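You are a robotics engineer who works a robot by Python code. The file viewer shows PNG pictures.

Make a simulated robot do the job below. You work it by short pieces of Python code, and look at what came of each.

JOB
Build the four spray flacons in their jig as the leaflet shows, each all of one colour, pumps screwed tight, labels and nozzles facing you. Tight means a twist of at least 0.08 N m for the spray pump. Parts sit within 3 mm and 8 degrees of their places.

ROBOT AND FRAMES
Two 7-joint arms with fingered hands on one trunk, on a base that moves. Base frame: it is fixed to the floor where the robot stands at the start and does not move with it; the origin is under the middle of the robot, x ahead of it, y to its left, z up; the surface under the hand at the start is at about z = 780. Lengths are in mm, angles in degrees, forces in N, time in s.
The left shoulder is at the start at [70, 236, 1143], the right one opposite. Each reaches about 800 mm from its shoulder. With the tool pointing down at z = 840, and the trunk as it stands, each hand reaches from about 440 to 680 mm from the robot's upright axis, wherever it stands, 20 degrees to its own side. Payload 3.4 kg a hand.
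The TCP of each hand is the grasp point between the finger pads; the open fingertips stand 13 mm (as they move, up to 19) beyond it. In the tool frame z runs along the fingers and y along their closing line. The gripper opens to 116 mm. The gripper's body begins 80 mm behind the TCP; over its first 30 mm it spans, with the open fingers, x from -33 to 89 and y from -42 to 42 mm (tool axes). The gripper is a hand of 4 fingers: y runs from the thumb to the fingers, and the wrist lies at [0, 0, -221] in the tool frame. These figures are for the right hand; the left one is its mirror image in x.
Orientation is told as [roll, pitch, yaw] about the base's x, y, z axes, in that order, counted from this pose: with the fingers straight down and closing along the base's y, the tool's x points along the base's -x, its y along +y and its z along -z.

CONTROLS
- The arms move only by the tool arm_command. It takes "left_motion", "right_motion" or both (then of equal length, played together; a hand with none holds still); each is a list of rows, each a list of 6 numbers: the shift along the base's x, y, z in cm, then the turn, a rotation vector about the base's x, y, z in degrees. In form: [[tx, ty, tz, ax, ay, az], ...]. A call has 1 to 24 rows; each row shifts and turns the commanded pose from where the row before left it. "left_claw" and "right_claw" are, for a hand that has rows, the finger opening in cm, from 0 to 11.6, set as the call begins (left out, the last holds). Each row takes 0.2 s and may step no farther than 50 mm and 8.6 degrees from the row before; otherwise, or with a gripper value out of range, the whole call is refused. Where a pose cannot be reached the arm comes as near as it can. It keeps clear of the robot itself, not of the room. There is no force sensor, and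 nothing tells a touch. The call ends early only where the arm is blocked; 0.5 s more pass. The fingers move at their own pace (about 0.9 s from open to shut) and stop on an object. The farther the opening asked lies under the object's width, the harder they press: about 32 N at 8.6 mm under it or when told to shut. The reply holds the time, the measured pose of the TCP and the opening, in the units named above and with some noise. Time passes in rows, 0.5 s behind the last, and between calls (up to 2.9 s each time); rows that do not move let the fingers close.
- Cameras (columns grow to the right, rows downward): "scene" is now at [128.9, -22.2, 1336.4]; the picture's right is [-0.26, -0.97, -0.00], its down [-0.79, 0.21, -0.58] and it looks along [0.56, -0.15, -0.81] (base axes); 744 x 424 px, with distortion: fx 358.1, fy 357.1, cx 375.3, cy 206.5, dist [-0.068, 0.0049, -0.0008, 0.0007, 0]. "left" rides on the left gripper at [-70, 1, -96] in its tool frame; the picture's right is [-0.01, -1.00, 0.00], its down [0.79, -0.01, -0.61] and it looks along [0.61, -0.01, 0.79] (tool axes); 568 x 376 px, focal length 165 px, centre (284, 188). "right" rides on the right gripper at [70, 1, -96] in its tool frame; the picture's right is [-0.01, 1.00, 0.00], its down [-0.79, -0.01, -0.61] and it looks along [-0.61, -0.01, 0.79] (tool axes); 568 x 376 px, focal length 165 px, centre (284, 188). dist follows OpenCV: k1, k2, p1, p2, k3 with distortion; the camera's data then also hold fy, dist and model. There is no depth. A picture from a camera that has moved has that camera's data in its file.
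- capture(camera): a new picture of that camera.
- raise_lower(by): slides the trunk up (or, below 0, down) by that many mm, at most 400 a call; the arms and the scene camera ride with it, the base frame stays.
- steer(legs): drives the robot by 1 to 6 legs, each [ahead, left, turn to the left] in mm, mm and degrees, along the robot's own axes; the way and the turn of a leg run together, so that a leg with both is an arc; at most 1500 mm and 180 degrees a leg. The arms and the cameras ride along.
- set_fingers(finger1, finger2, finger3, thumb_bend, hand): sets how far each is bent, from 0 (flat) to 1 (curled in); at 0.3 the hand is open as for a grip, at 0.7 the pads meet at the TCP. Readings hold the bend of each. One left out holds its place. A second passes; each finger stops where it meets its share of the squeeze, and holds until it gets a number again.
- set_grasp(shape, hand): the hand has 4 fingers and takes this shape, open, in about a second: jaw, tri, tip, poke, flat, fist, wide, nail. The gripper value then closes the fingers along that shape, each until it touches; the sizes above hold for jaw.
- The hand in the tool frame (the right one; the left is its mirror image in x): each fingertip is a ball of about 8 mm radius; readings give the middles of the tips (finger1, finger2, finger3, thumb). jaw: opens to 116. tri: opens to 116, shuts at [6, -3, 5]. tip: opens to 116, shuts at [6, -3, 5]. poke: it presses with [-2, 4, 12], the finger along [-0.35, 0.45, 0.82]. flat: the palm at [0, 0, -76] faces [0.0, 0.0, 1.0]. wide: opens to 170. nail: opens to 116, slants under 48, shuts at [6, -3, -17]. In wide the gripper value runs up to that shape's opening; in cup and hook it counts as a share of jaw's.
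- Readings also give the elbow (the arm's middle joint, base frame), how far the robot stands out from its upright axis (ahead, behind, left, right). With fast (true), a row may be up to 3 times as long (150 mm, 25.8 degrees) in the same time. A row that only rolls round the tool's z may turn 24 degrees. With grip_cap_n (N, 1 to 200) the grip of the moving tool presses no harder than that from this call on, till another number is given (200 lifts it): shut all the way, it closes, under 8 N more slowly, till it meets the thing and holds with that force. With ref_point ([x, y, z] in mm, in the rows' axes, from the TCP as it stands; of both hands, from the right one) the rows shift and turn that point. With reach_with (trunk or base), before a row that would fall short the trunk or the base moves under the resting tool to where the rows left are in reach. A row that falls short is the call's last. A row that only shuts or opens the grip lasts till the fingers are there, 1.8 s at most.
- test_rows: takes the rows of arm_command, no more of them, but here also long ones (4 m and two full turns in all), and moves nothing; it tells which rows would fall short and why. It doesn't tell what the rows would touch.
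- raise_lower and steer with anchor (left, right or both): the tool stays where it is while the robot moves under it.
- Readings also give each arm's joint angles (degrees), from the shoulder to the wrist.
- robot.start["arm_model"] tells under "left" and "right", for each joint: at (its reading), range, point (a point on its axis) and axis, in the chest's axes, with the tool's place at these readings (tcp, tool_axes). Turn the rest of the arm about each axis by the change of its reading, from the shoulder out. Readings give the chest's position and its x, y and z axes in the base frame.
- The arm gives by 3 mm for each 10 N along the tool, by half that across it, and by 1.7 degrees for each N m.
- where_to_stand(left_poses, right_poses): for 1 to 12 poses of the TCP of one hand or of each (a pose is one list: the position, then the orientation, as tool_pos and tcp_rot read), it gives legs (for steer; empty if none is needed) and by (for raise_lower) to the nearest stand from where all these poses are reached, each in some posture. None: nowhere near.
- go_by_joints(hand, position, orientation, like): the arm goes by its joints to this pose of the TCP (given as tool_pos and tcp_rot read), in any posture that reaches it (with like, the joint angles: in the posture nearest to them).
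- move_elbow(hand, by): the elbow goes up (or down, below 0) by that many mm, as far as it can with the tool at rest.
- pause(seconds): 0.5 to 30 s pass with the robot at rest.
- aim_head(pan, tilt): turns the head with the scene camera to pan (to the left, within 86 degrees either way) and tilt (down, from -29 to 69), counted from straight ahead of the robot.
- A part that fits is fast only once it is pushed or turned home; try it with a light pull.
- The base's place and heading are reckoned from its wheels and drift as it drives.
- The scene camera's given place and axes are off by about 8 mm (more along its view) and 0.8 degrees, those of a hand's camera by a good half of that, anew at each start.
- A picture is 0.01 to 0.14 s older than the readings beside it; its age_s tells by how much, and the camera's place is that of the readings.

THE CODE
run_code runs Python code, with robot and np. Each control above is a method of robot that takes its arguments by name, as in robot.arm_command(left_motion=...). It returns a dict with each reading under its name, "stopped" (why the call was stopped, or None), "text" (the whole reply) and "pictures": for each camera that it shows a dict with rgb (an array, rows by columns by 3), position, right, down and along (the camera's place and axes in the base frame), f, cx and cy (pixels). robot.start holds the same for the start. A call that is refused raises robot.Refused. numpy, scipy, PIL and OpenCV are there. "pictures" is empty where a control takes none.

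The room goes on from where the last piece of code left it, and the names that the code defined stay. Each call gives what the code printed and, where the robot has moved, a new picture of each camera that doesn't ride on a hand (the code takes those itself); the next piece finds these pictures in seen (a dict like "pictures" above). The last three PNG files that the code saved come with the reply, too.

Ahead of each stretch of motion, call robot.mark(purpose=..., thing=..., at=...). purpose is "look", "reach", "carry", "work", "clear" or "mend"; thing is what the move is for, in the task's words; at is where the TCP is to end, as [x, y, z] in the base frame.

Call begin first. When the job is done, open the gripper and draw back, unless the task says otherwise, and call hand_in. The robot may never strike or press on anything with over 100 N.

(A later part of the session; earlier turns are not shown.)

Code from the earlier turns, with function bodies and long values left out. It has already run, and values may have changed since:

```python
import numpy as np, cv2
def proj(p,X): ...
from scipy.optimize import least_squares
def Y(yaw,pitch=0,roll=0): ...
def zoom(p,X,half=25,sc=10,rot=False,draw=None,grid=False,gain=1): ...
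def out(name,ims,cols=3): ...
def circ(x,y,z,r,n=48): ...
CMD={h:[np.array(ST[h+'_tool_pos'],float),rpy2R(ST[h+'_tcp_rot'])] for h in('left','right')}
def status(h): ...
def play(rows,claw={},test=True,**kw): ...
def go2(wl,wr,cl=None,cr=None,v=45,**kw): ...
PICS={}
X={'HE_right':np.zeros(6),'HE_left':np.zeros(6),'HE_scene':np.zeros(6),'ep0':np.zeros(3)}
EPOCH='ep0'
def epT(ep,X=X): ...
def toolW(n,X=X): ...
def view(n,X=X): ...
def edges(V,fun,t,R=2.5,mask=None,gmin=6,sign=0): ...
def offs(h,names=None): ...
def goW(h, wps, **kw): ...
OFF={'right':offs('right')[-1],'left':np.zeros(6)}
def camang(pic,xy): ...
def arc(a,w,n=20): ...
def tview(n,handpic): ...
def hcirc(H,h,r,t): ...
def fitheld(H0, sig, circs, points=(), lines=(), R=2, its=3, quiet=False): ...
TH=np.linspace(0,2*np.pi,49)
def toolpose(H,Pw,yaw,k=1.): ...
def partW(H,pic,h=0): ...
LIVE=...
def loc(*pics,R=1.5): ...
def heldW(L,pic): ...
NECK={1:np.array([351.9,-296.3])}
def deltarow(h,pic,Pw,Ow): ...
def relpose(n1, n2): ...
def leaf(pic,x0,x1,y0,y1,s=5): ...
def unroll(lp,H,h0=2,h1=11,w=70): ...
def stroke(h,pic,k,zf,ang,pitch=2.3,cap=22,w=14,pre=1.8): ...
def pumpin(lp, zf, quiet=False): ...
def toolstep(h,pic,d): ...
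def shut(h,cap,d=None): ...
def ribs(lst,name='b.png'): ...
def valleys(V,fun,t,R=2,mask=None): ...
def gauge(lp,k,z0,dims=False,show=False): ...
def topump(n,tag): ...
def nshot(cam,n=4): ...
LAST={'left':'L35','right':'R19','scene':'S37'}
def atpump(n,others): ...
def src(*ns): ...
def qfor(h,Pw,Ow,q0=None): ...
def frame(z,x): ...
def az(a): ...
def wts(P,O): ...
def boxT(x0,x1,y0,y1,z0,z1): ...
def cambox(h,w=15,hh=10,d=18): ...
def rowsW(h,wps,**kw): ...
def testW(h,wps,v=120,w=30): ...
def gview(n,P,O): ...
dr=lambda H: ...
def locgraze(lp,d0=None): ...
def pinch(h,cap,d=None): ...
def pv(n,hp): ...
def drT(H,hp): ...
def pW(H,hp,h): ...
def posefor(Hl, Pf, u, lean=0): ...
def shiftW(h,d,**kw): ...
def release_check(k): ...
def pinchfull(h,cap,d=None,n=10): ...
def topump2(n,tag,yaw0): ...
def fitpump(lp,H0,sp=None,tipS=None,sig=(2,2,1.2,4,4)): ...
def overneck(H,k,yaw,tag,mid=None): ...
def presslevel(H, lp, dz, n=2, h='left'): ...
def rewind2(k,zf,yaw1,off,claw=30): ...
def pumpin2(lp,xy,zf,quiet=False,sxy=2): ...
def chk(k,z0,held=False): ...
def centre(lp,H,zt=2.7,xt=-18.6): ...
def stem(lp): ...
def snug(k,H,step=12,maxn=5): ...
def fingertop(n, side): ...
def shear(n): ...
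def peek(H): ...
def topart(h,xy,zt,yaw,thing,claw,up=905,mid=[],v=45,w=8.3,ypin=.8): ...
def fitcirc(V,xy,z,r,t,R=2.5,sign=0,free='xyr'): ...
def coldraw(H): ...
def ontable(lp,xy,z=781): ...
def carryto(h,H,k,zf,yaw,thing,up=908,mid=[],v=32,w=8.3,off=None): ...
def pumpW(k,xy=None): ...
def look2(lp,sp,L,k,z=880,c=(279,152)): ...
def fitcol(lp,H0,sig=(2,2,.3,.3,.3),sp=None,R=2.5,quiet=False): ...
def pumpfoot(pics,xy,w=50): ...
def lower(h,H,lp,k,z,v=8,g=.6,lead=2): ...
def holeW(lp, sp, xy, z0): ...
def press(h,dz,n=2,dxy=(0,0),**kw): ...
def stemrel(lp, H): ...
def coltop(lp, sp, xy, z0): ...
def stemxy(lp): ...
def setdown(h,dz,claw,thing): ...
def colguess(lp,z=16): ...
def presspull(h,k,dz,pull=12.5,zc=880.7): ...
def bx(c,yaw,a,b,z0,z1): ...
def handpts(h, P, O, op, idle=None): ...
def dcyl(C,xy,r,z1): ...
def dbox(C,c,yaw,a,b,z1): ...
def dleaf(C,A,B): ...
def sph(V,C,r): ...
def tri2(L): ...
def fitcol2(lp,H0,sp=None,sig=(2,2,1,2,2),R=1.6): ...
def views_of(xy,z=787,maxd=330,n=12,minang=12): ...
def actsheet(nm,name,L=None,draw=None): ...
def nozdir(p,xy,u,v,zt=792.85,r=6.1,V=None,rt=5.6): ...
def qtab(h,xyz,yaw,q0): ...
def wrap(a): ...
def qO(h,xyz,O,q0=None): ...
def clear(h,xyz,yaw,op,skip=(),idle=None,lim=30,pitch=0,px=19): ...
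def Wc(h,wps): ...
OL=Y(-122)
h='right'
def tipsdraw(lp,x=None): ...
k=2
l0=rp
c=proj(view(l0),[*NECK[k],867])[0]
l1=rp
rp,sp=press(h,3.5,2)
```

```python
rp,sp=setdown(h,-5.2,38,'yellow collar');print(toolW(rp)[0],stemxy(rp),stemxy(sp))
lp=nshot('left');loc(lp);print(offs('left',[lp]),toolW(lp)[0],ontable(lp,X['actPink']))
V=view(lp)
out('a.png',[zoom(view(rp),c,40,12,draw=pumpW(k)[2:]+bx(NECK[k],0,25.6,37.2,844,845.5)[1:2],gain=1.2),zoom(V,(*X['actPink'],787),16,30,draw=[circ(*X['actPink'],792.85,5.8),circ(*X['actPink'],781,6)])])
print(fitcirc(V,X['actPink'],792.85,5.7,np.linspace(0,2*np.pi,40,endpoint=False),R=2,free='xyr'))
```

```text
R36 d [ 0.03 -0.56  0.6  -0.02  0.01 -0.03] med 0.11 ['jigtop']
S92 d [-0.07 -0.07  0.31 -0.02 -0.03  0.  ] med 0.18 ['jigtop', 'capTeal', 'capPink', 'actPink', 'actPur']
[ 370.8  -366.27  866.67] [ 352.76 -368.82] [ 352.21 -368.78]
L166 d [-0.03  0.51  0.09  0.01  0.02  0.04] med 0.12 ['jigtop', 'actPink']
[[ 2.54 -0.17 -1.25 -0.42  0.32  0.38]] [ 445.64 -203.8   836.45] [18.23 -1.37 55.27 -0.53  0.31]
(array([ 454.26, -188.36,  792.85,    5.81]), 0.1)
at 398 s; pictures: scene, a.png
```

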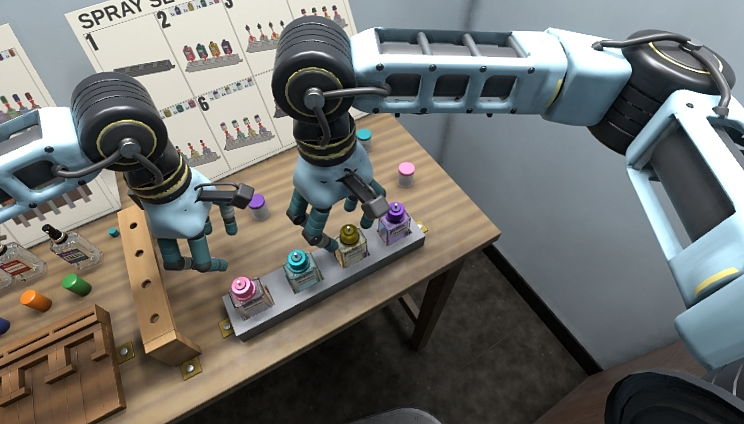

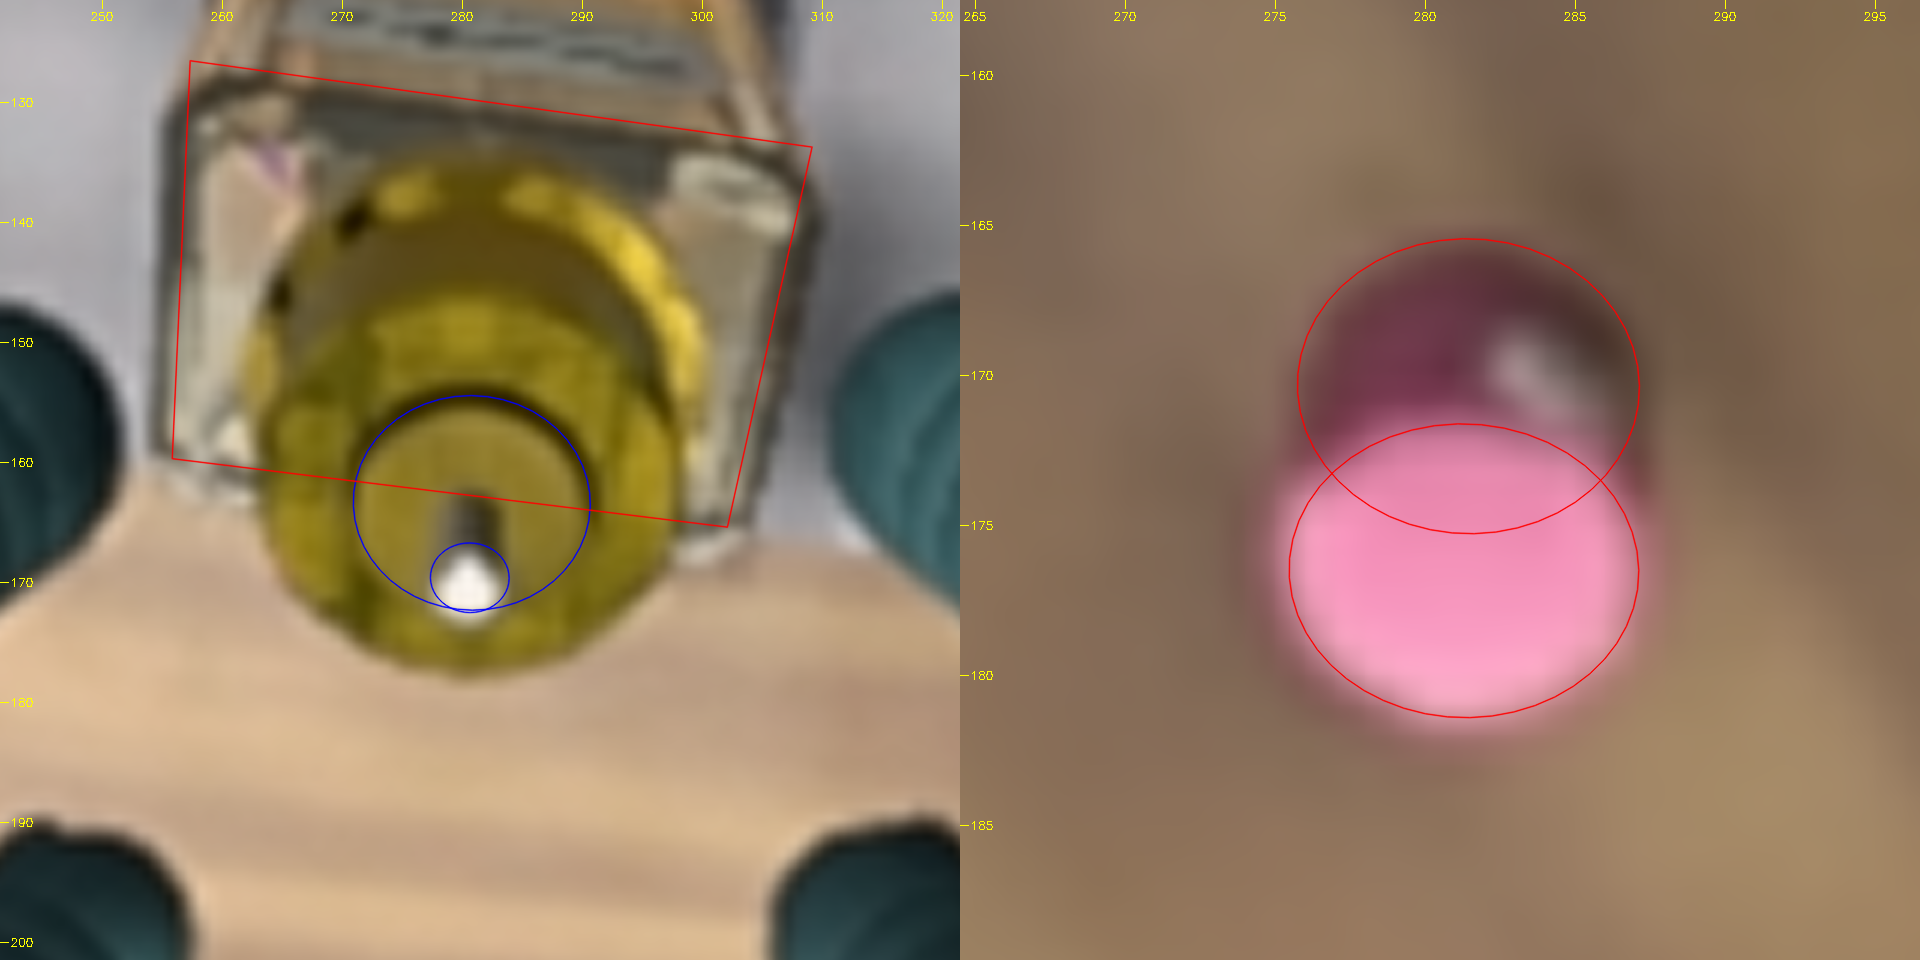

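```python
OFF['left']=np.array([1.4,-.3,-.3,-.3,.3,.4])
PR=toolW(LAST['right'])[0];QL=np.r_[454.22,-188.3,797.2]-OL@[19,.2,0]
robot.mark(purpose='reach',thing='pink nozzle (left hand); right hand draws back',at=[float(a) for a in QL])
go2(Wc('left',[([QL[0],QL[1],815],OL),(QL,None)]),Wc('right',[([PR[0],PR[1],915],None),([400,-560,915],None),([400,-625,900],Y(25))]),cl=23,v=45)
h='left';lp=nshot('left');sp=nshot('scene');LIVE.remove('actPink');loc(lp,sp);print(offs('left',[lp]),toolW(lp)[0],ontable(lp,X['actPink']))
V=view(lp);c_,e=fitcirc(V,X['actPink'],792.85,5.7,np.linspace(0,2*np.pi,40,endpoint=False),R=2,free='xyr');print(c_,e,ontable(lp,c_),PICS[lp]['tips'])
out('a.png',[zoom(V,(*X['actPink'],787),32,15,draw=[circ(*c_[:2],792.85,5.8),circ(*c_[:2],781,6)]+tipsdraw(lp,19),gain=1.3),zoom(view(sp),(*X['actPink'],787),48,10,gain=1.2)])
```

```text
left pos [ 442.3 -204.1  797.8] rot [   0.2   -0.1 -121.8] w 24.0 | meas-cmd [-0.09  0.2   0.3 ] [-0.49, 0.18, 0.38] 
   q [  81.3   42.7  -91.   112.   -98.8   85.9 -127.2] elbow [ 382.1   96.9 1048.4] chest [   4.8 -217.9 1079.6] t 400.6
right pos [ 401.3 -624.6  900.5] rot [ 0.2  0.1 25.4] w 39.1 | meas-cmd [ 0.1  -0.14  0.1 ] [0.04, 0.08, 0.18] 
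   q [ 88.6  58.6 -80.4  97.1 -89.6  98.5  88.1] elbow [ 111.2 -718.  1078.6] chest [   4.8 -217.9 1079.6] t 400.6
L167 d None  []
S93 d [-0.18 -0.29  0.26  0.02 -0.05 -0.03] med 0.16 ['jigtop', 'capTeal', 'capPink', 'actYel', 'actPur']
[[-0.4  -0.16  0.04 -0.45  0.17  0.33]] [ 442.18 -204.16  797.54] [19.87  1.63 16.52 -0.06  0.19]
[ 454.15 -188.29  792.85    5.63] 0.2 [19.82  1.66 16.52 -0.06  0.19] [[-19.3  19.6   5.1]
 [ 19.4  19.    4.5]
 [ 18.6 -18.8   3.2]
 [-19.2 -19.5   4.3]]
at 401 s; pictures: scene, a.png
```

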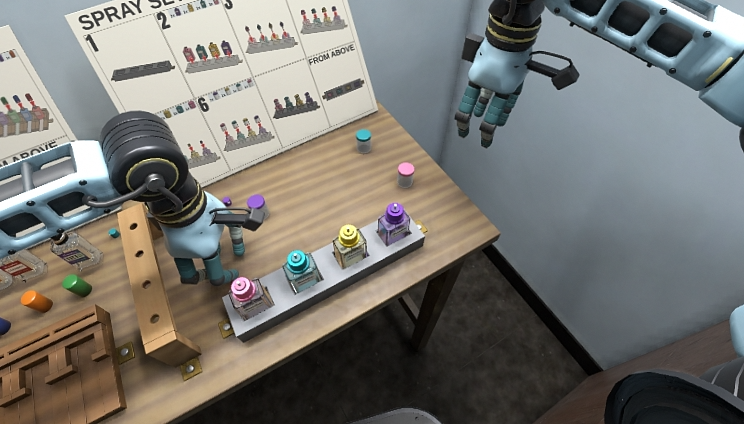

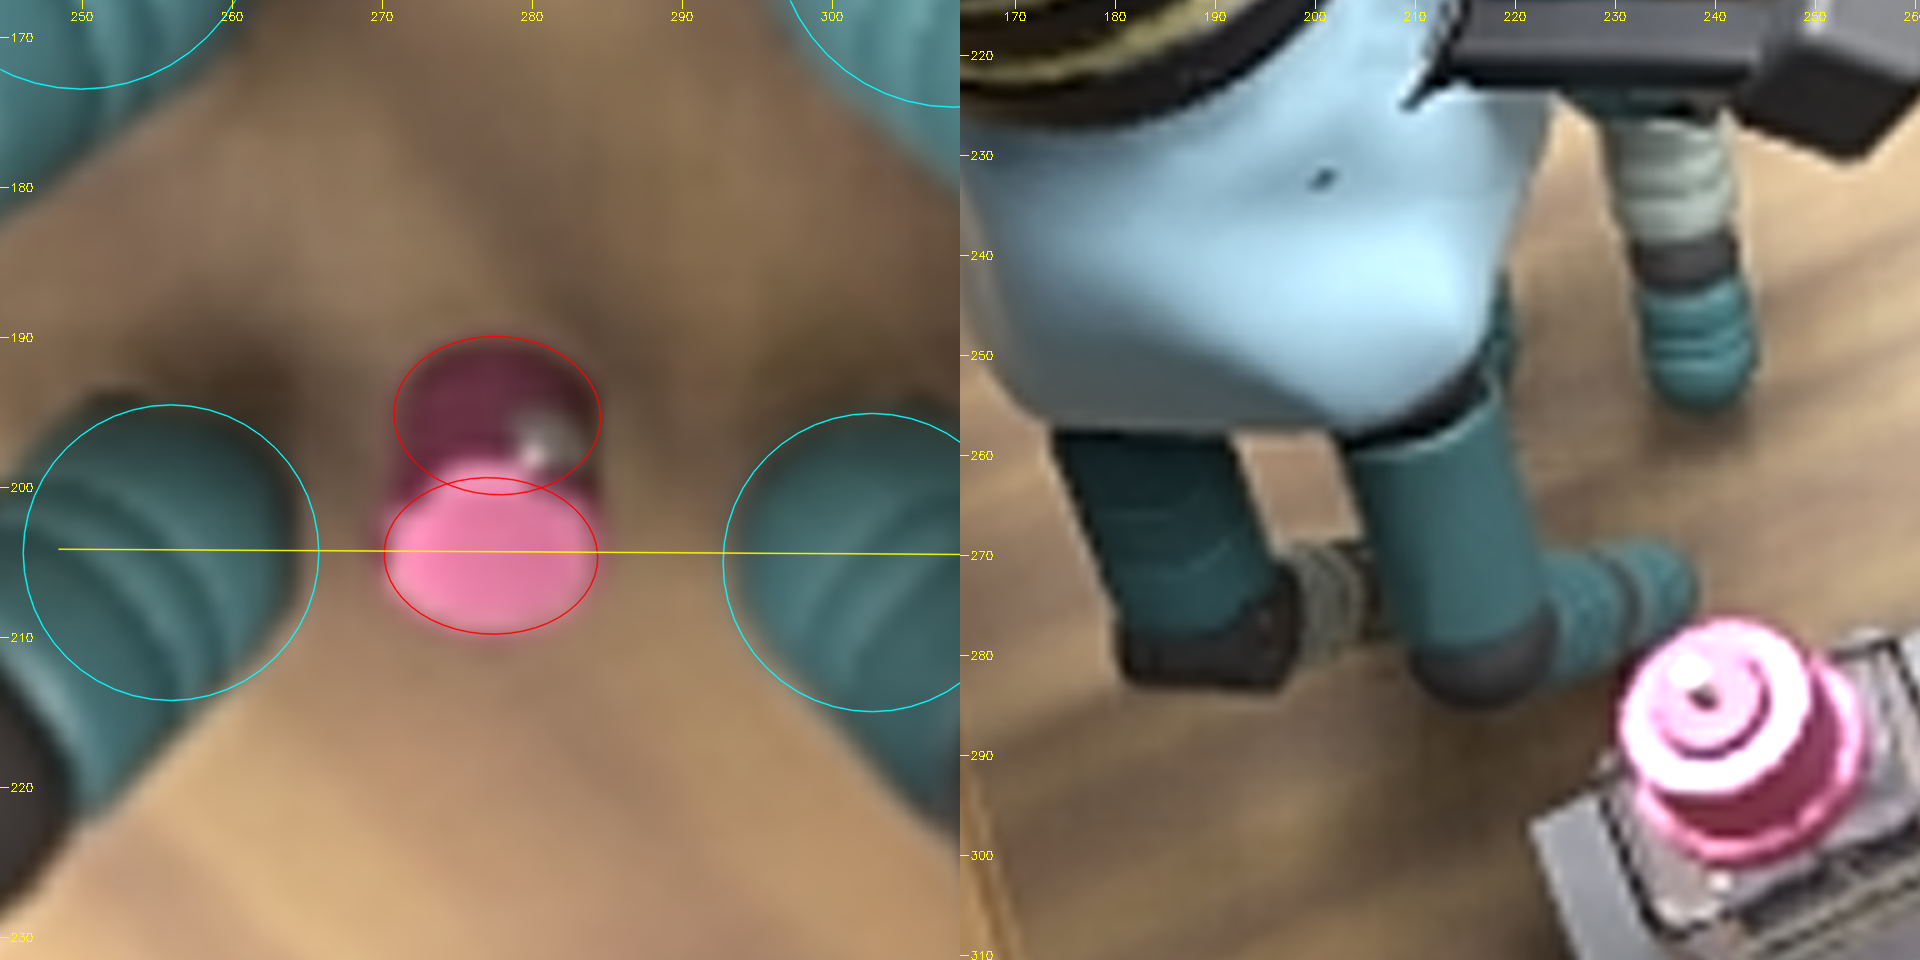

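```python
d=toolstep(h,lp,[.7,1.4,0]);d[2]=-2.8
robot.mark(purpose='reach',thing='pink nozzle',at=[float(a) for a in CMD[h][0]+d])
play({h:[list(np.r_[d/10,0,0,0]),[0.]*6]},{})
l0=nshot('left');V0=view(l0);c0,e=fitcirc(V0,X['actPink'],792.85,5.7,np.linspace(0,2*np.pi,40,endpoint=False),R=2,free='xyr');print(toolW(l0)[0],ontable(l0,c0))
pinchfull(h,16,None,n=11)
lp=nshot('left');V=view(lp);print(toolW(lp)[0])
out('a.png',[zoom(V0,(279,203),24,20,draw=[circ(*c0[:2],792.85,5.8),circ(*c0[:2],781,6)]+tipsdraw(l0,19),gain=1.3),zoom(V,(279,203),24,20,draw=[circ(*c0[:2],792.85,5.8),circ(*c0[:2],781,6)]+tipsdraw(lp,19),gain=1.3)])
```

```text
[ 445.02 -204.37  796.09] [19.32  0.63 15.08 -0.05  0.11]
left pos [ 445.5 -204.1  796.1] rot [   0.2   -0.1 -121.8] w 3.9 | meas-cmd [1.56 0.34 1.4 ] [-0.49, 0.18, 0.38] 
   q [  81.1   42.5  -91.1  111.5  -99.    85.6 -127.6] elbow [ 383.8   93.3 1043.5] chest [   4.8 -217.9 1079.6] t 404.7
   tips [[-19.5, 4.6, 3.5], [19.9, 9.9, 3.3], [18.6, -11.0, 4.7], [-19.2, -5.2, 3.1]]
[ 445.13 -204.38  796.04]
at 405 s; pictures: scene, a.png
```

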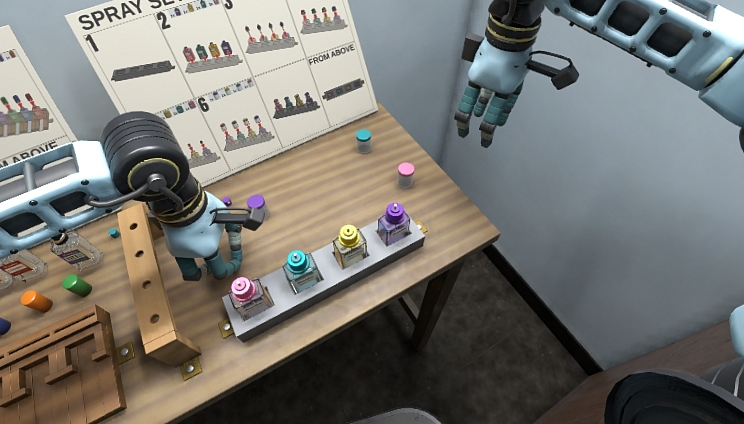

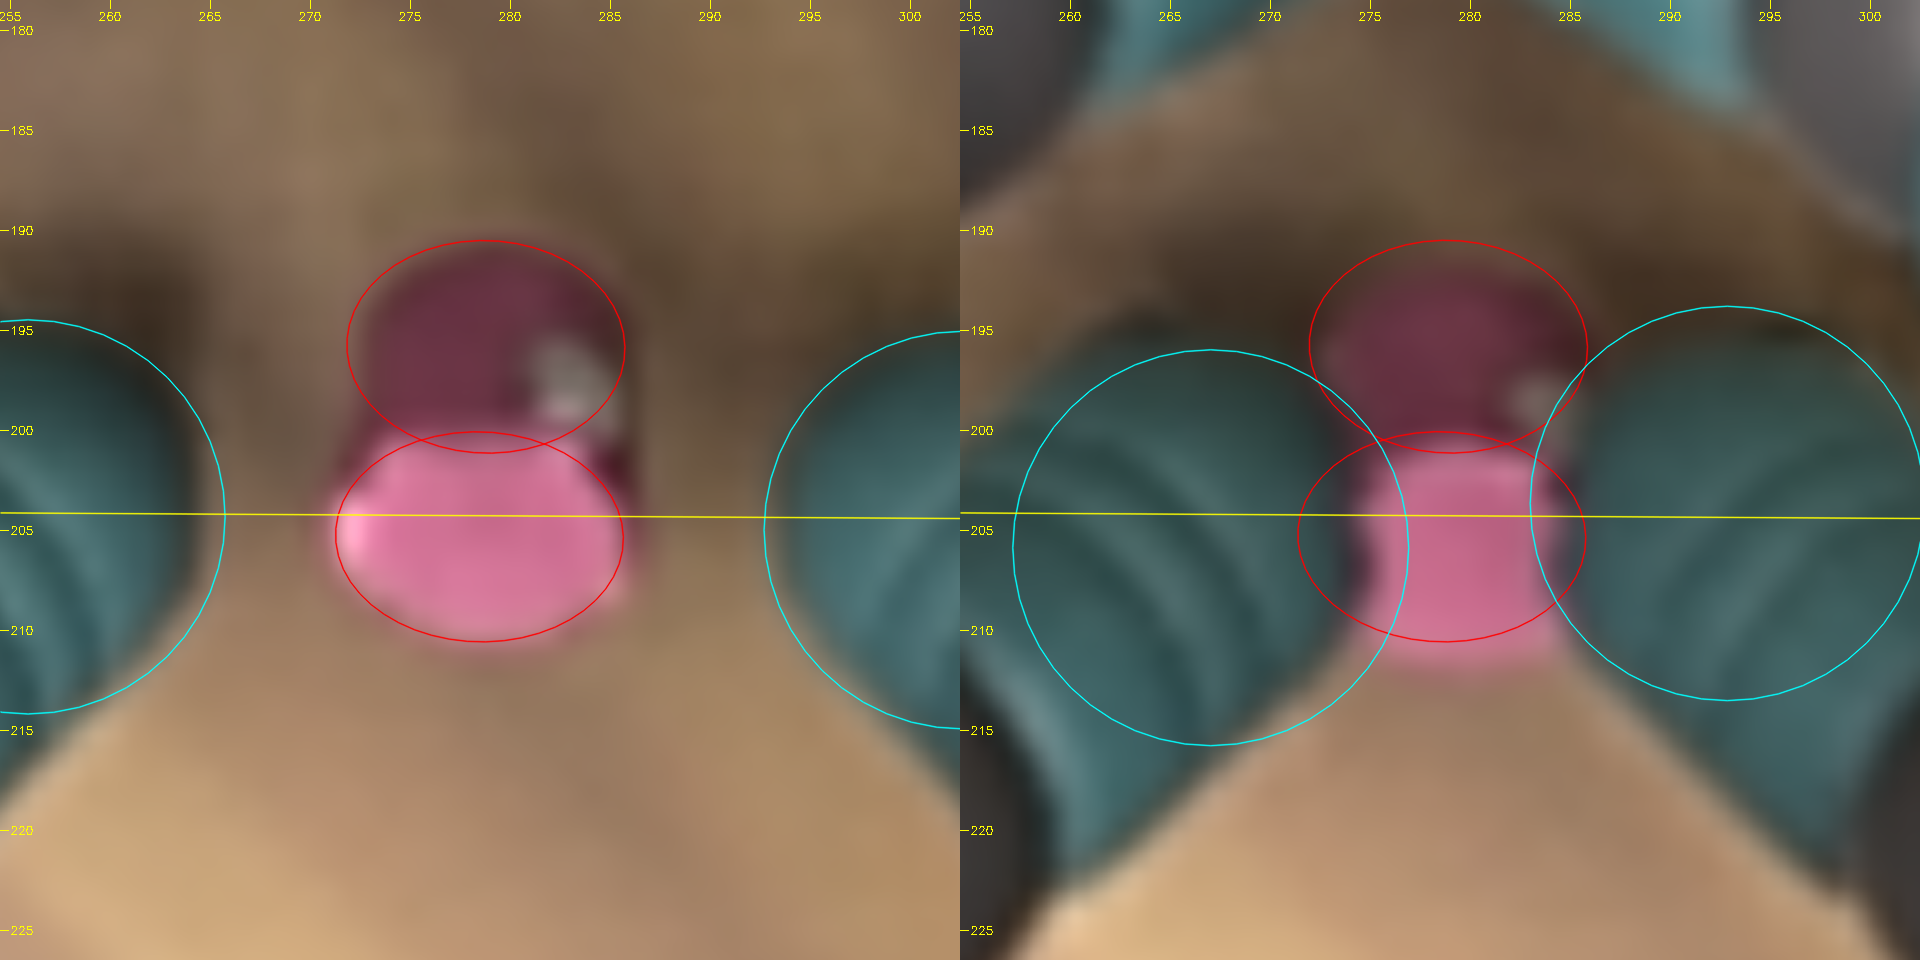

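```python
robot.mark(purpose='carry',thing='pink nozzle',at=[334.6,-234.5,900.])
shiftW(h,[0,0,30],v=12)
l1=lp;lp=nshot('left');V=view(lp);print(toolW(lp)[0],PICS[lp]['tips'])
H=np.array([19.6,0.,14.3,0,0])
def actdraw(H): return [hcirc(H,0,6.0,TH),hcirc(H,11.85,5.75,TH)]
out('a.png',[zoom(view(l1),(279,203),24,20,draw=heldW(actdraw(H),l1),gain=1.3),zoom(V,(279,203),24,20,draw=heldW(actdraw(H),lp),gain=1.3)])
```

```text
left pos [ 446.2 -204.   824.1] rot [  -0.3    0.1 -122. ] w 3.9 | meas-cmd [ 2.26  0.44 -0.6 ] [-0.06, 0.5, 0.18] 
   q [  83.7   42.6  -88.7  111.9  -95.3   89.1 -127.6] elbow [ 384.1   92.6 1055.4] chest [   4.8 -217.9 1079.6] t 406.0
[ 445.12 -204.25  824.64] [[-19.5   4.6   3.5]
 [ 19.9   9.9   3.3]
 [ 18.6 -11.    4.7]
 [-19.2  -5.2   3.1]]
at 406 s; pictures: scene, a.png
```

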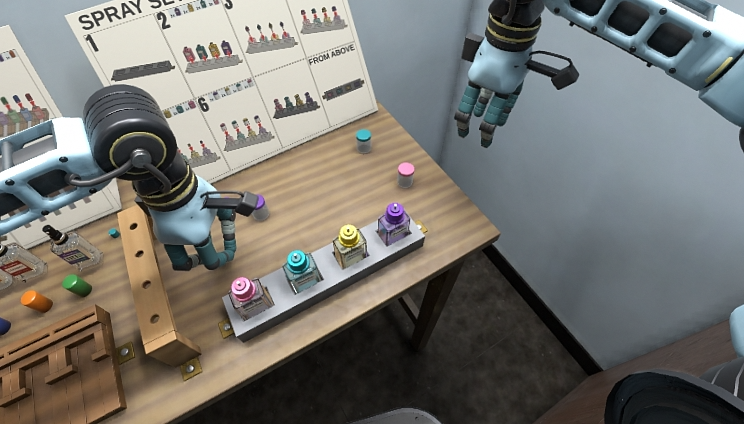

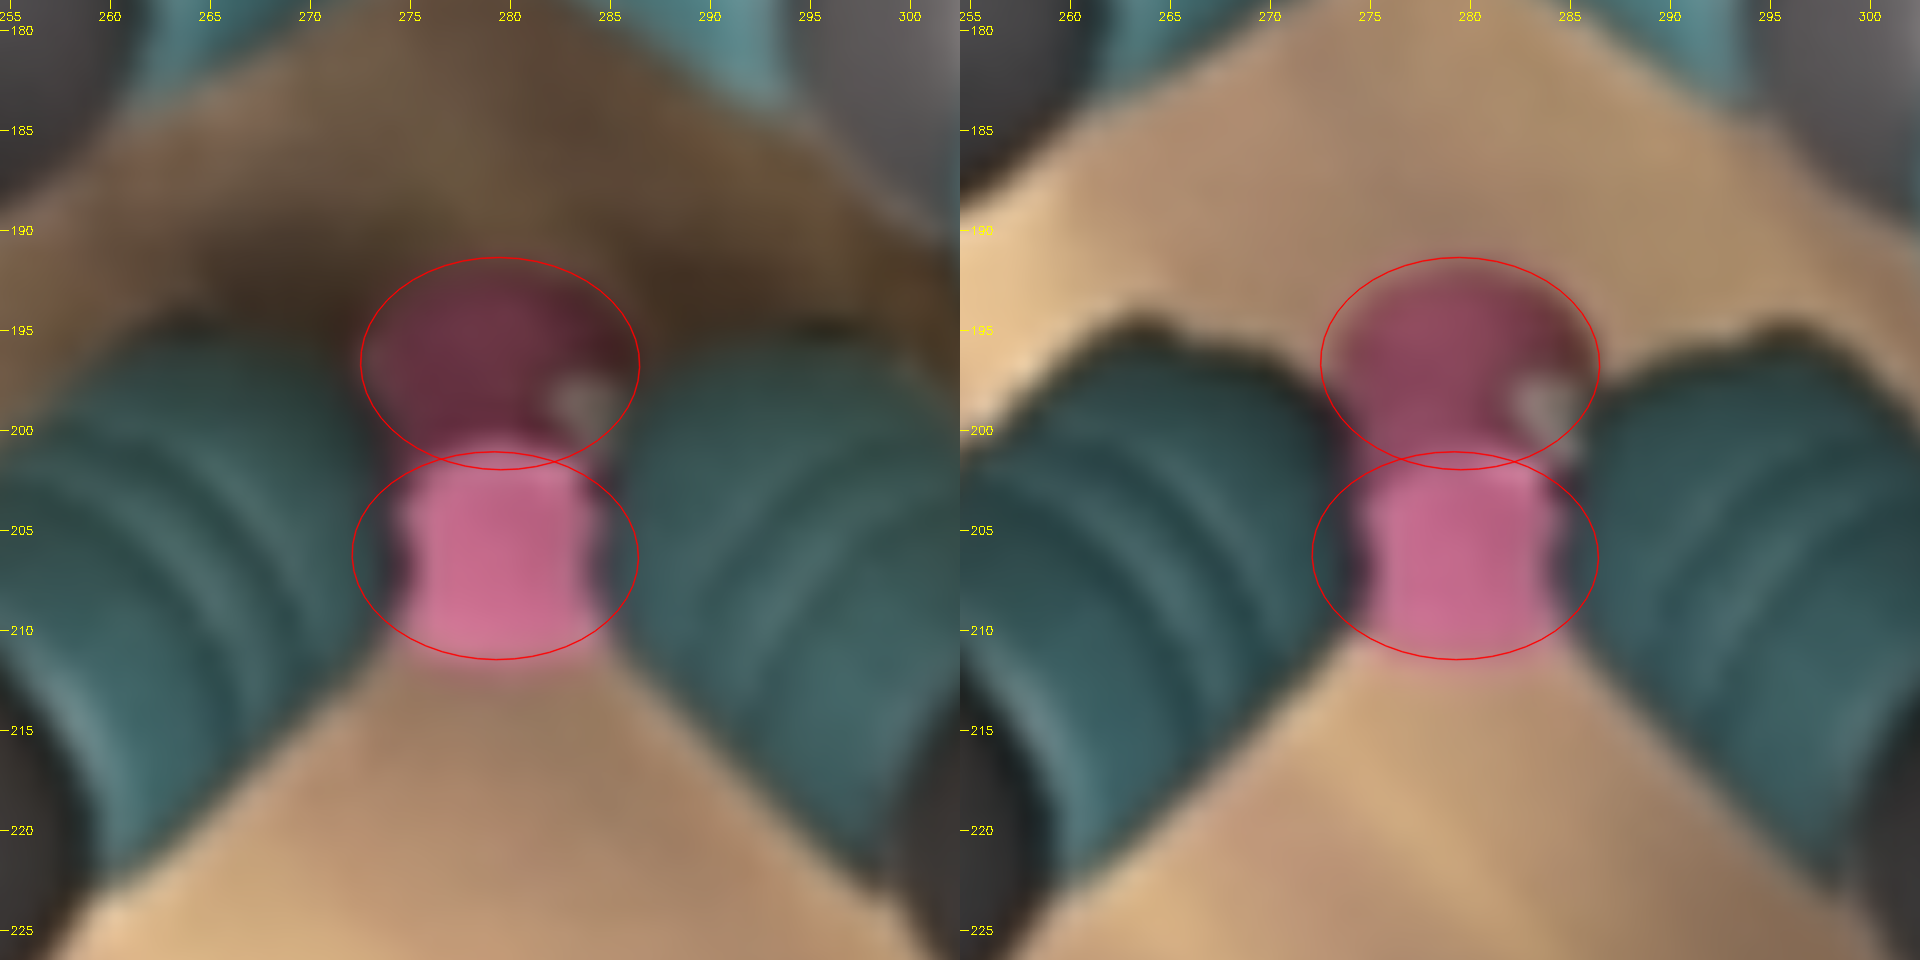

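```python
k=0
def carryact(h,H,k,zf,yaw,thing,up=906,mid=[],v=32,w=8.3,off=None,pitch=0):
    if off is not None: OFF[h]=np.array(off,float)
    P0=toolW(LAST[h])[0];P,O=toolpose(H,[*NECK[k],zf],yaw)
    robot.mark(purpose='carry',thing=thing,at=[float(a) for a in P])
    goW(h,[([P0[0],P0[1],up],None)]+mid+[([P[0],P[1],max(up,P[2]+3)],O),(P,None)],v=v,w=w,rnd=20)
    lp=nshot(h);sp=nshot('scene');loc(lp,sp);print(offs(h,[lp]),partW(H,lp));return lp,sp
lp,sp=carryact(h,H,k,885,-148,'pink nozzle',off=[0.4,-.2,0.3,.1,.3,.5])
def stemdraw(k): return [(circ(*NECK[k],880.7,1.8),(0,0,255)),(circ(*NECK[k],873,6.1),(0,0,255)),(circ(*NECK[k],870,10.75),(0,0,255))]
def look3(lp,sp,H,k,c=(279,195),rp=None):
    L=heldW(actdraw(H),lp)+stemdraw(k)
    out('a.png',[zoom(view(lp),c,30,16,draw=L,gain=1.2),zoom(view(sp),(*NECK[k],882),30,16,draw=L,gain=1.2)])
look3(lp,sp,H,k)
```

```text
left pos [ 334.4 -235.4  899. ] rot [   0.1   -0.1 -147.9] w 3.9 | meas-cmd [ 0.8 -0.1  0. ] [-0.04, 0.33, 0.38] 
   q [  91.2   35.4  -82.3  127.9  -84.3   95.8 -130.1] elbow [ 396.6   65.5 1088. ] chest [   4.4 -217.8 1077.9] t 408.1
L171 d [-0.31  0.15 -0.12  0.03  0.02 -0.03] med 0.06 ['jigtop']
S94 d [ 0.02 -0.27  0.3  -0.01 -0.02  0.01] med 0.15 ['jigtop', 'capTeal', 'capPink', 'actYel', 'actPur']
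[[ 0.99 -0.54  0.05 -0.06  0.29  0.33]] [ 351.33 -224.83  884.73]
at 408 s; pictures: scene, a.png
```

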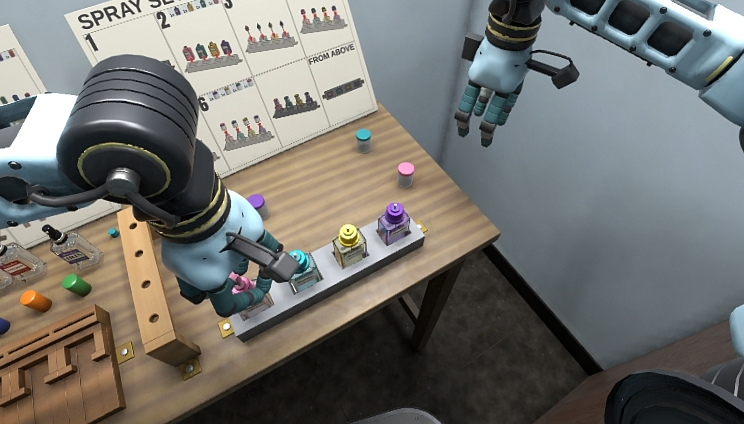

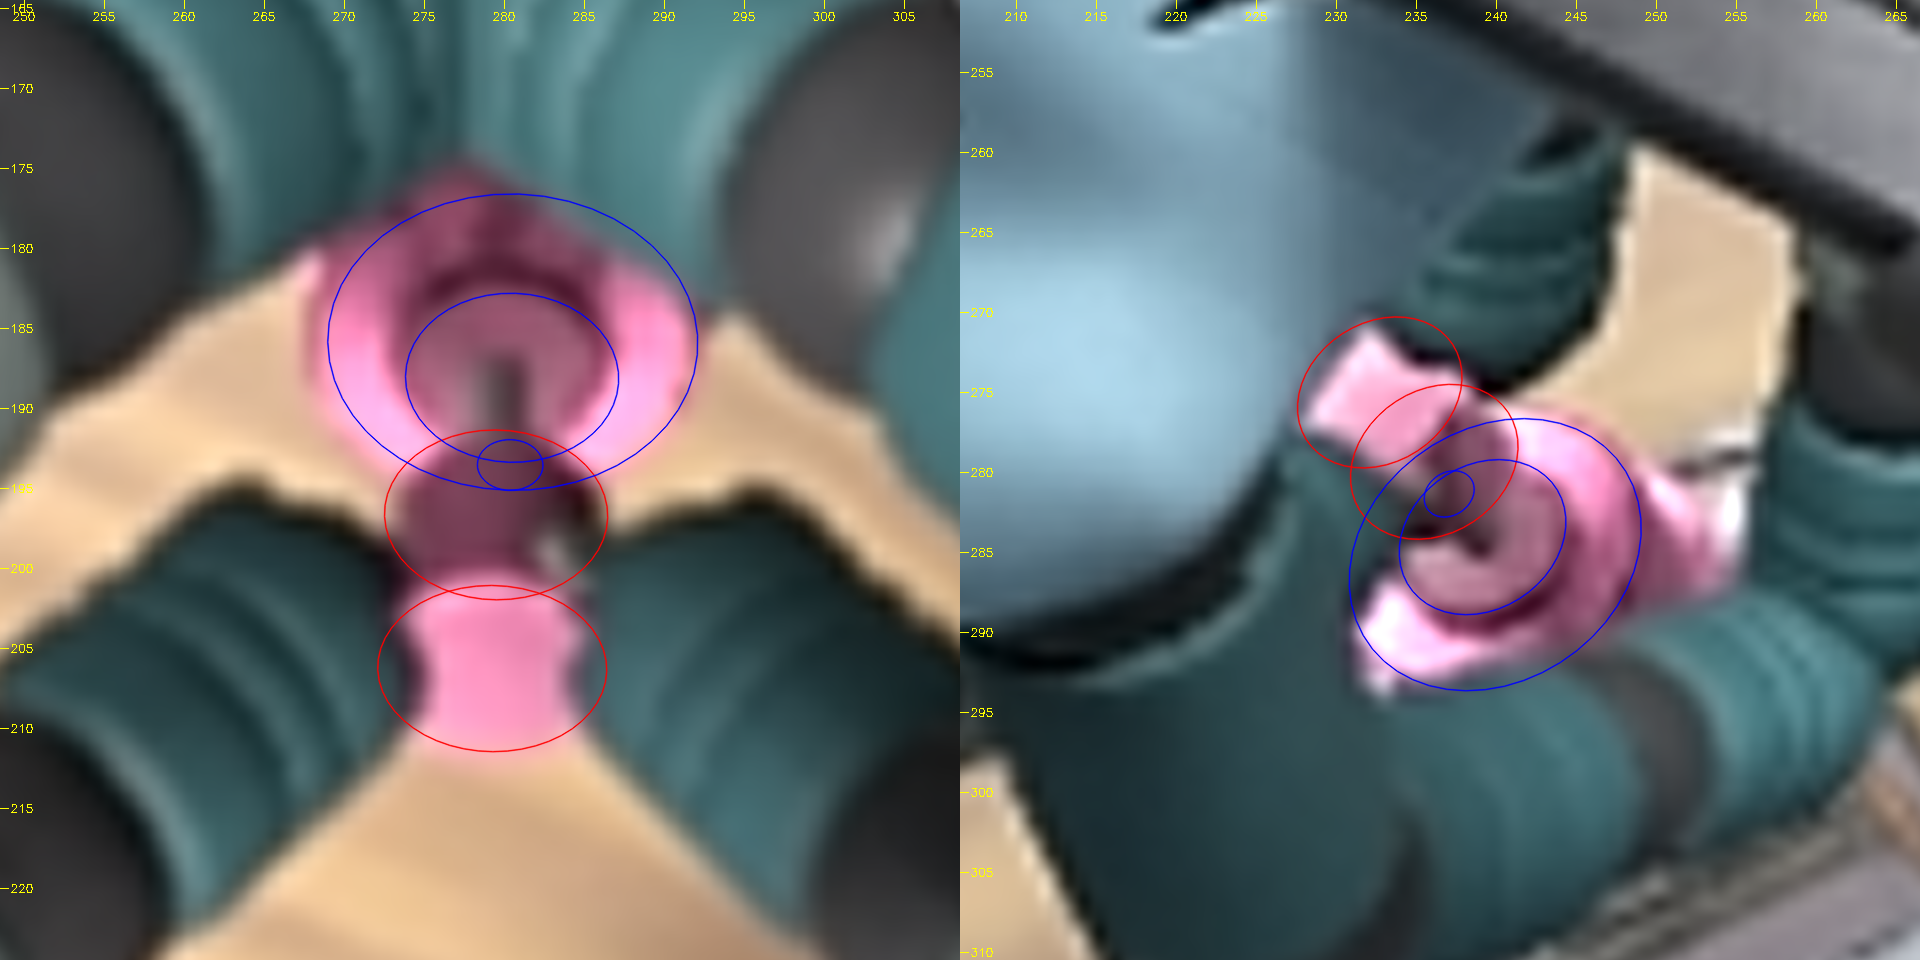

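```python
def pumptop(p,xy,R=1.5):
    V=view(p);a=camang(p,xy);x=np.array(xy,float)
    cs=[(873,6.1,arc(a,60,24)),(870,10.95,np.r_[arc(a+np.pi/2,30,12),arc(a-np.pi/2,30,12)])]
    fn=lambda x,t,z,r:np.stack([x[0]+r*np.cos(t),x[1]+r*np.sin(t),np.full(len(t),z)],1)
    for it in range(3):
        E=[(z,r)+edges(V,lambda t:fn(x,t,z,r),t,R if it==0 else 1.1) for z,r,t in cs]
        x=least_squares(lambda y:np.concatenate([((proj(V,fn(y,tt,z,r))-uv)*n).sum(1)/.3 for z,r,tt,uv,n in E if len(tt)]+[(y-xy)/2]),x,loss='cauchy').x
    return x
def fitact(lp,H0,sig=(1,1,.5,2,1),R=1.3):
    VL=tview(lp,lp);a=np.pi if lp[0]=='L' else 0
    cs=[(VL,0,5.9,arc(a,60,24)),(VL,11.85,5.75,np.r_[arc(a,30,10),arc(a+np.pi,30,10)])]
    return fitheld(np.array(H0,float),np.array(sig),cs,R=R,its=3)
xy=pumptop(lp,NECK[k]);print(xy,ontable(lp,xy,880.7));Hf=fitact('L170',H);print(Hf,partW(Hf,lp))
rp=nshot('right');loc(rp);V=view(rp)
out('a.png',[zoom(V,(284,170),160,3,gain=1.2),zoom(V,(*NECK[k],882),20,24,draw=heldW(actdraw(H),lp)+stemdraw(k),gain=1.2)])
```

```text
[ 351.01 -225.42] [19.03  0.32 18.33 -0.07  0.14]
held [20.05 -0.28 14.33 -1.28 -0.52] +- [0.4  0.21 0.44 1.12 1.11] med 0.17
[20.05 -0.28 14.33 -1.28 -0.52] [ 351.56 -224.36  884.7 ]
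R37 d [ 0.54 -0.61 -0.36 -0.06 -0.03 -0.04] med 0.12 ['jigtop', 'capTeal']
at 408 s; pictures: a.png
```

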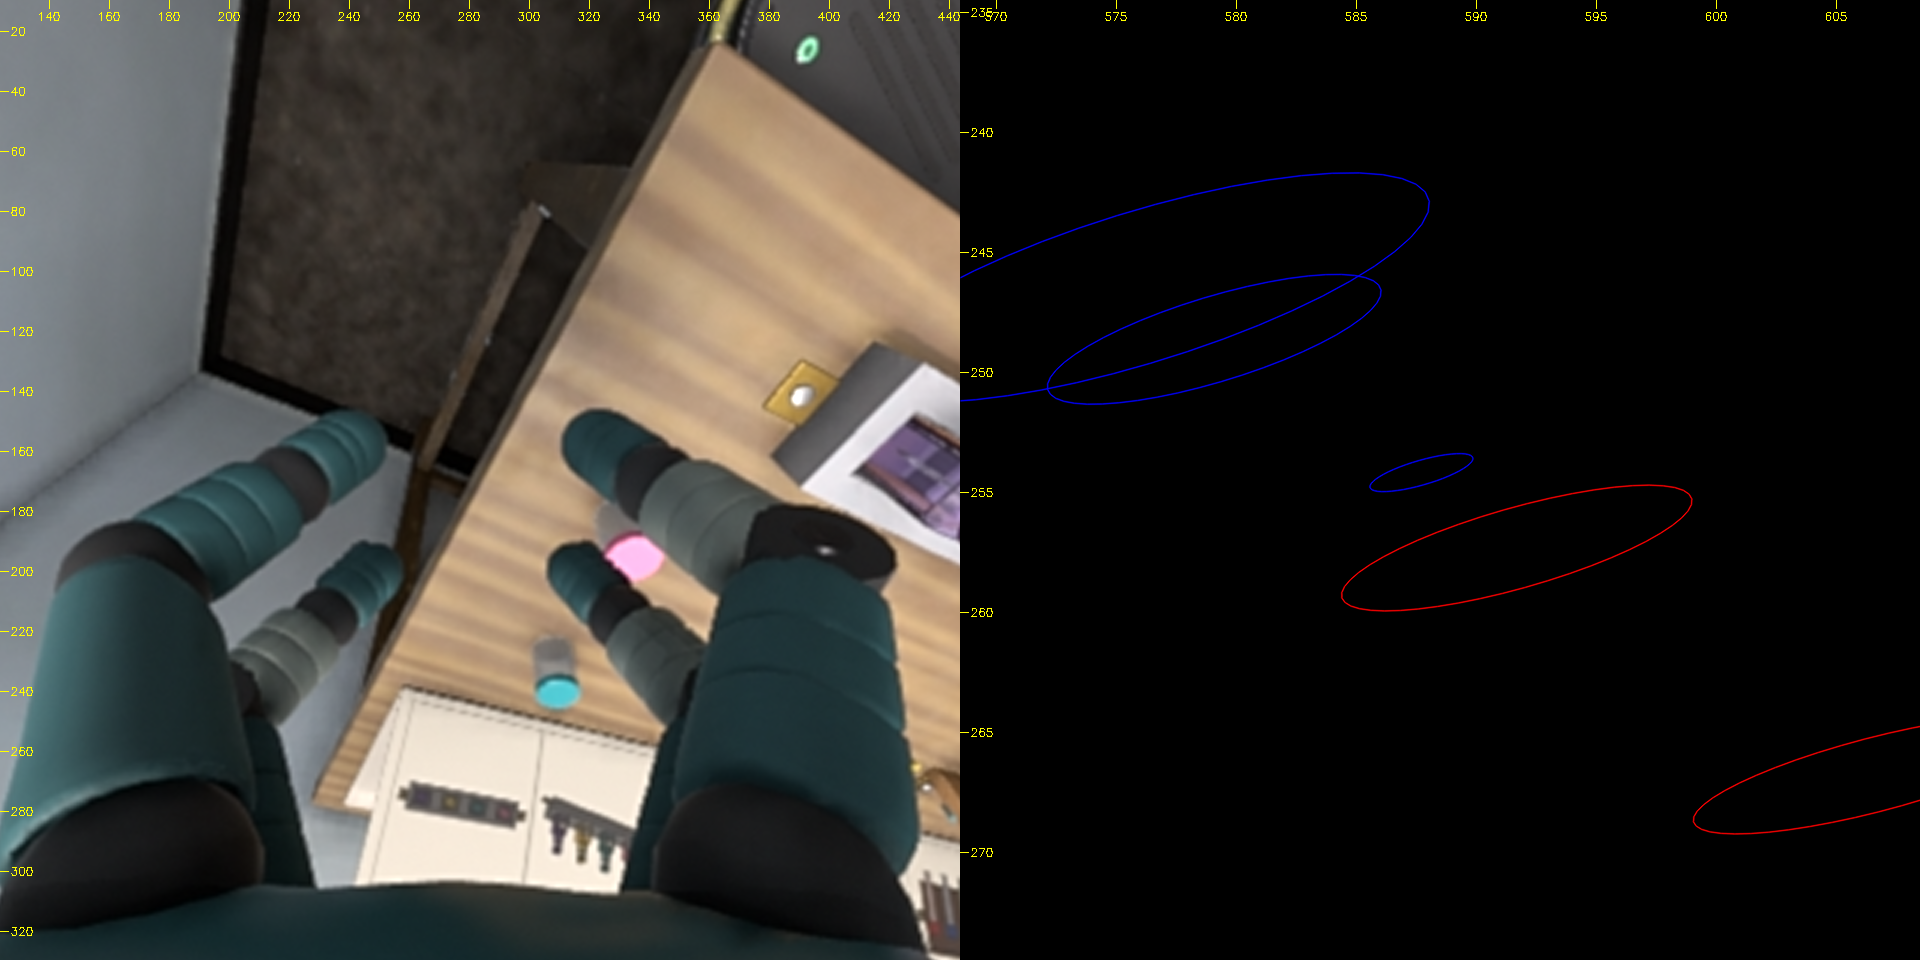

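```python
H=np.array([19.7,-.15,14.3,0,0])
def actstep(h,H,lp,k,z,g=1.,n=1,c=(279,197),**kw):
    xy=pumptop(lp,NECK[k]);f=partW(H,lp);t,R=epT(EPOCH);d=R.T@np.r_[(xy-f[:2])*g,z-f[2]]
    play({h:[list(np.r_[d/10/n,0,0,0])]*n},{},**kw);status(h)
    lp=nshot(h);sp=nshot('scene');loc(lp,sp);xy=pumptop(lp,NECK[k]);f=partW(H,lp)
    print('step',d.round(2),'offs',offs(h,[lp]),'foot',f,'pump',xy,'err(tool)',(ontable(lp,xy,f[2])[:2]-H[:2]).round(2))
    look3(lp,sp,H,k,c);return lp,sp
lp,sp=actstep(h,H,lp,k,881.8,g=.9)
```

```text
left pos [ 334.1 -236.1  896.8] rot [   0.    -0.2 -147.8] w 3.9 | meas-cmd [ 0.79 -0.11  0.73] [-0.01, 0.47, 0.48] 
   q [  90.9   35.3  -82.6  127.9  -84.7   95.6 -129.9] elbow [ 397.8   61.8 1083.1] chest [   4.3 -217.8 1077.9] t 408.9
L172 d [ 0.15 -0.08 -0.22  0.02  0.01 -0.01] med 0.08 ['jigtop']
S95 d [-0.28 -0.39  0.41  0.03 -0.05 -0.01] med 0.16 ['jigtop', 'capTeal', 'capPink', 'actYel', 'actPur']
step [-0.28 -0.69 -2.93] offs [[ 0.3  -0.85  0.68 -0.06  0.38  0.43]] foot [ 350.31 -225.62  882.4 ] pump [ 351.25 -225.01] err(tool) [ 1.12 -0.03]
at 409 s; pictures: scene, a.png
```

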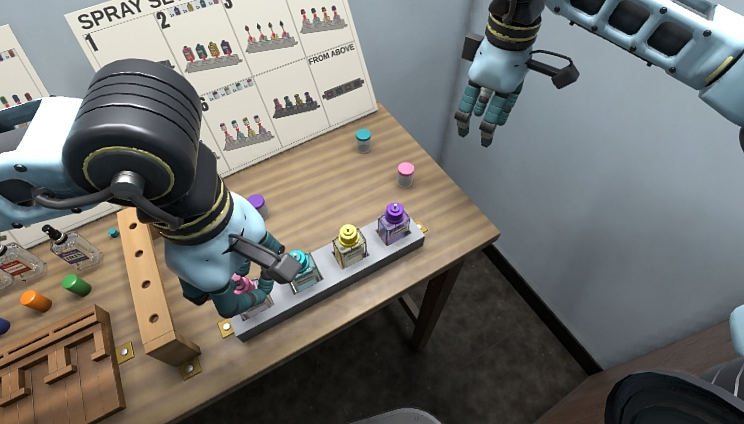

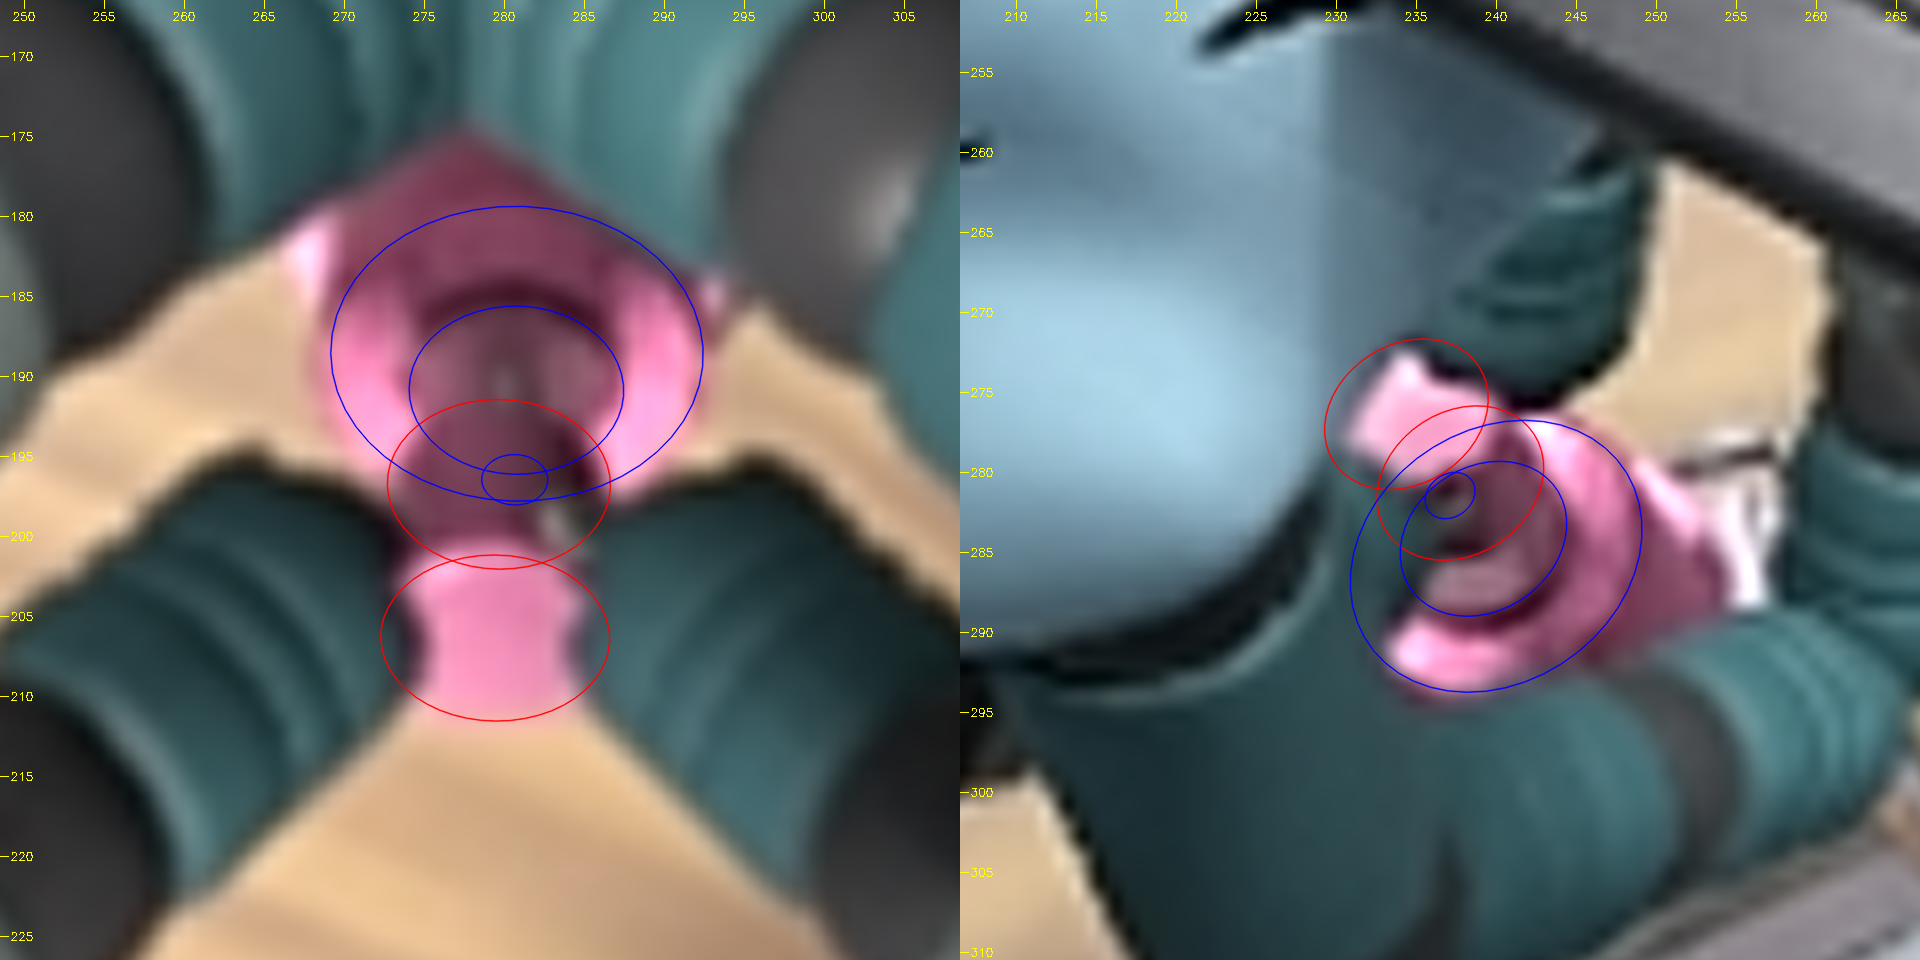

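```python
lp,sp=actstep(h,H,lp,k,879.2,g=.7,n=2);print(PICS[lp]['tips'][[1,2]])
```

```text
left pos [ 334.1 -235.2  893.6] rot [   0.    -0.2 -147.8] w 3.9 | meas-cmd [0.13 0.36 0.73] [-0.01, 0.47, 0.48] 
   q [  90.6   35.5  -82.9  128.   -85.2   95.4 -130.1] elbow [ 396.3   65.7 1082.7] chest [   4.4 -217.8 1077.9] t 409.5
L173 d [-0.12 -0.17  0.06 -0.02 -0.   -0.01] med 0.09 ['jigtop']
S96 d [ 0.09 -0.19  0.21 -0.03 -0.01  0.  ] med 0.12 ['jigtop', 'capTeal', 'capPink', 'actPur']
step [ 0.66  0.43 -3.2 ] offs [[ 0.23 -0.11  1.14 -0.09  0.41  0.48]] foot [ 350.88 -224.45  879.64] pump [ 351.04 -224.83] err(tool) [-0.07  0.41]
[[ 19.9   9.9   3.3]
 [ 18.6 -11.    4.7]]
at 410 s; pictures: scene, a.png
```

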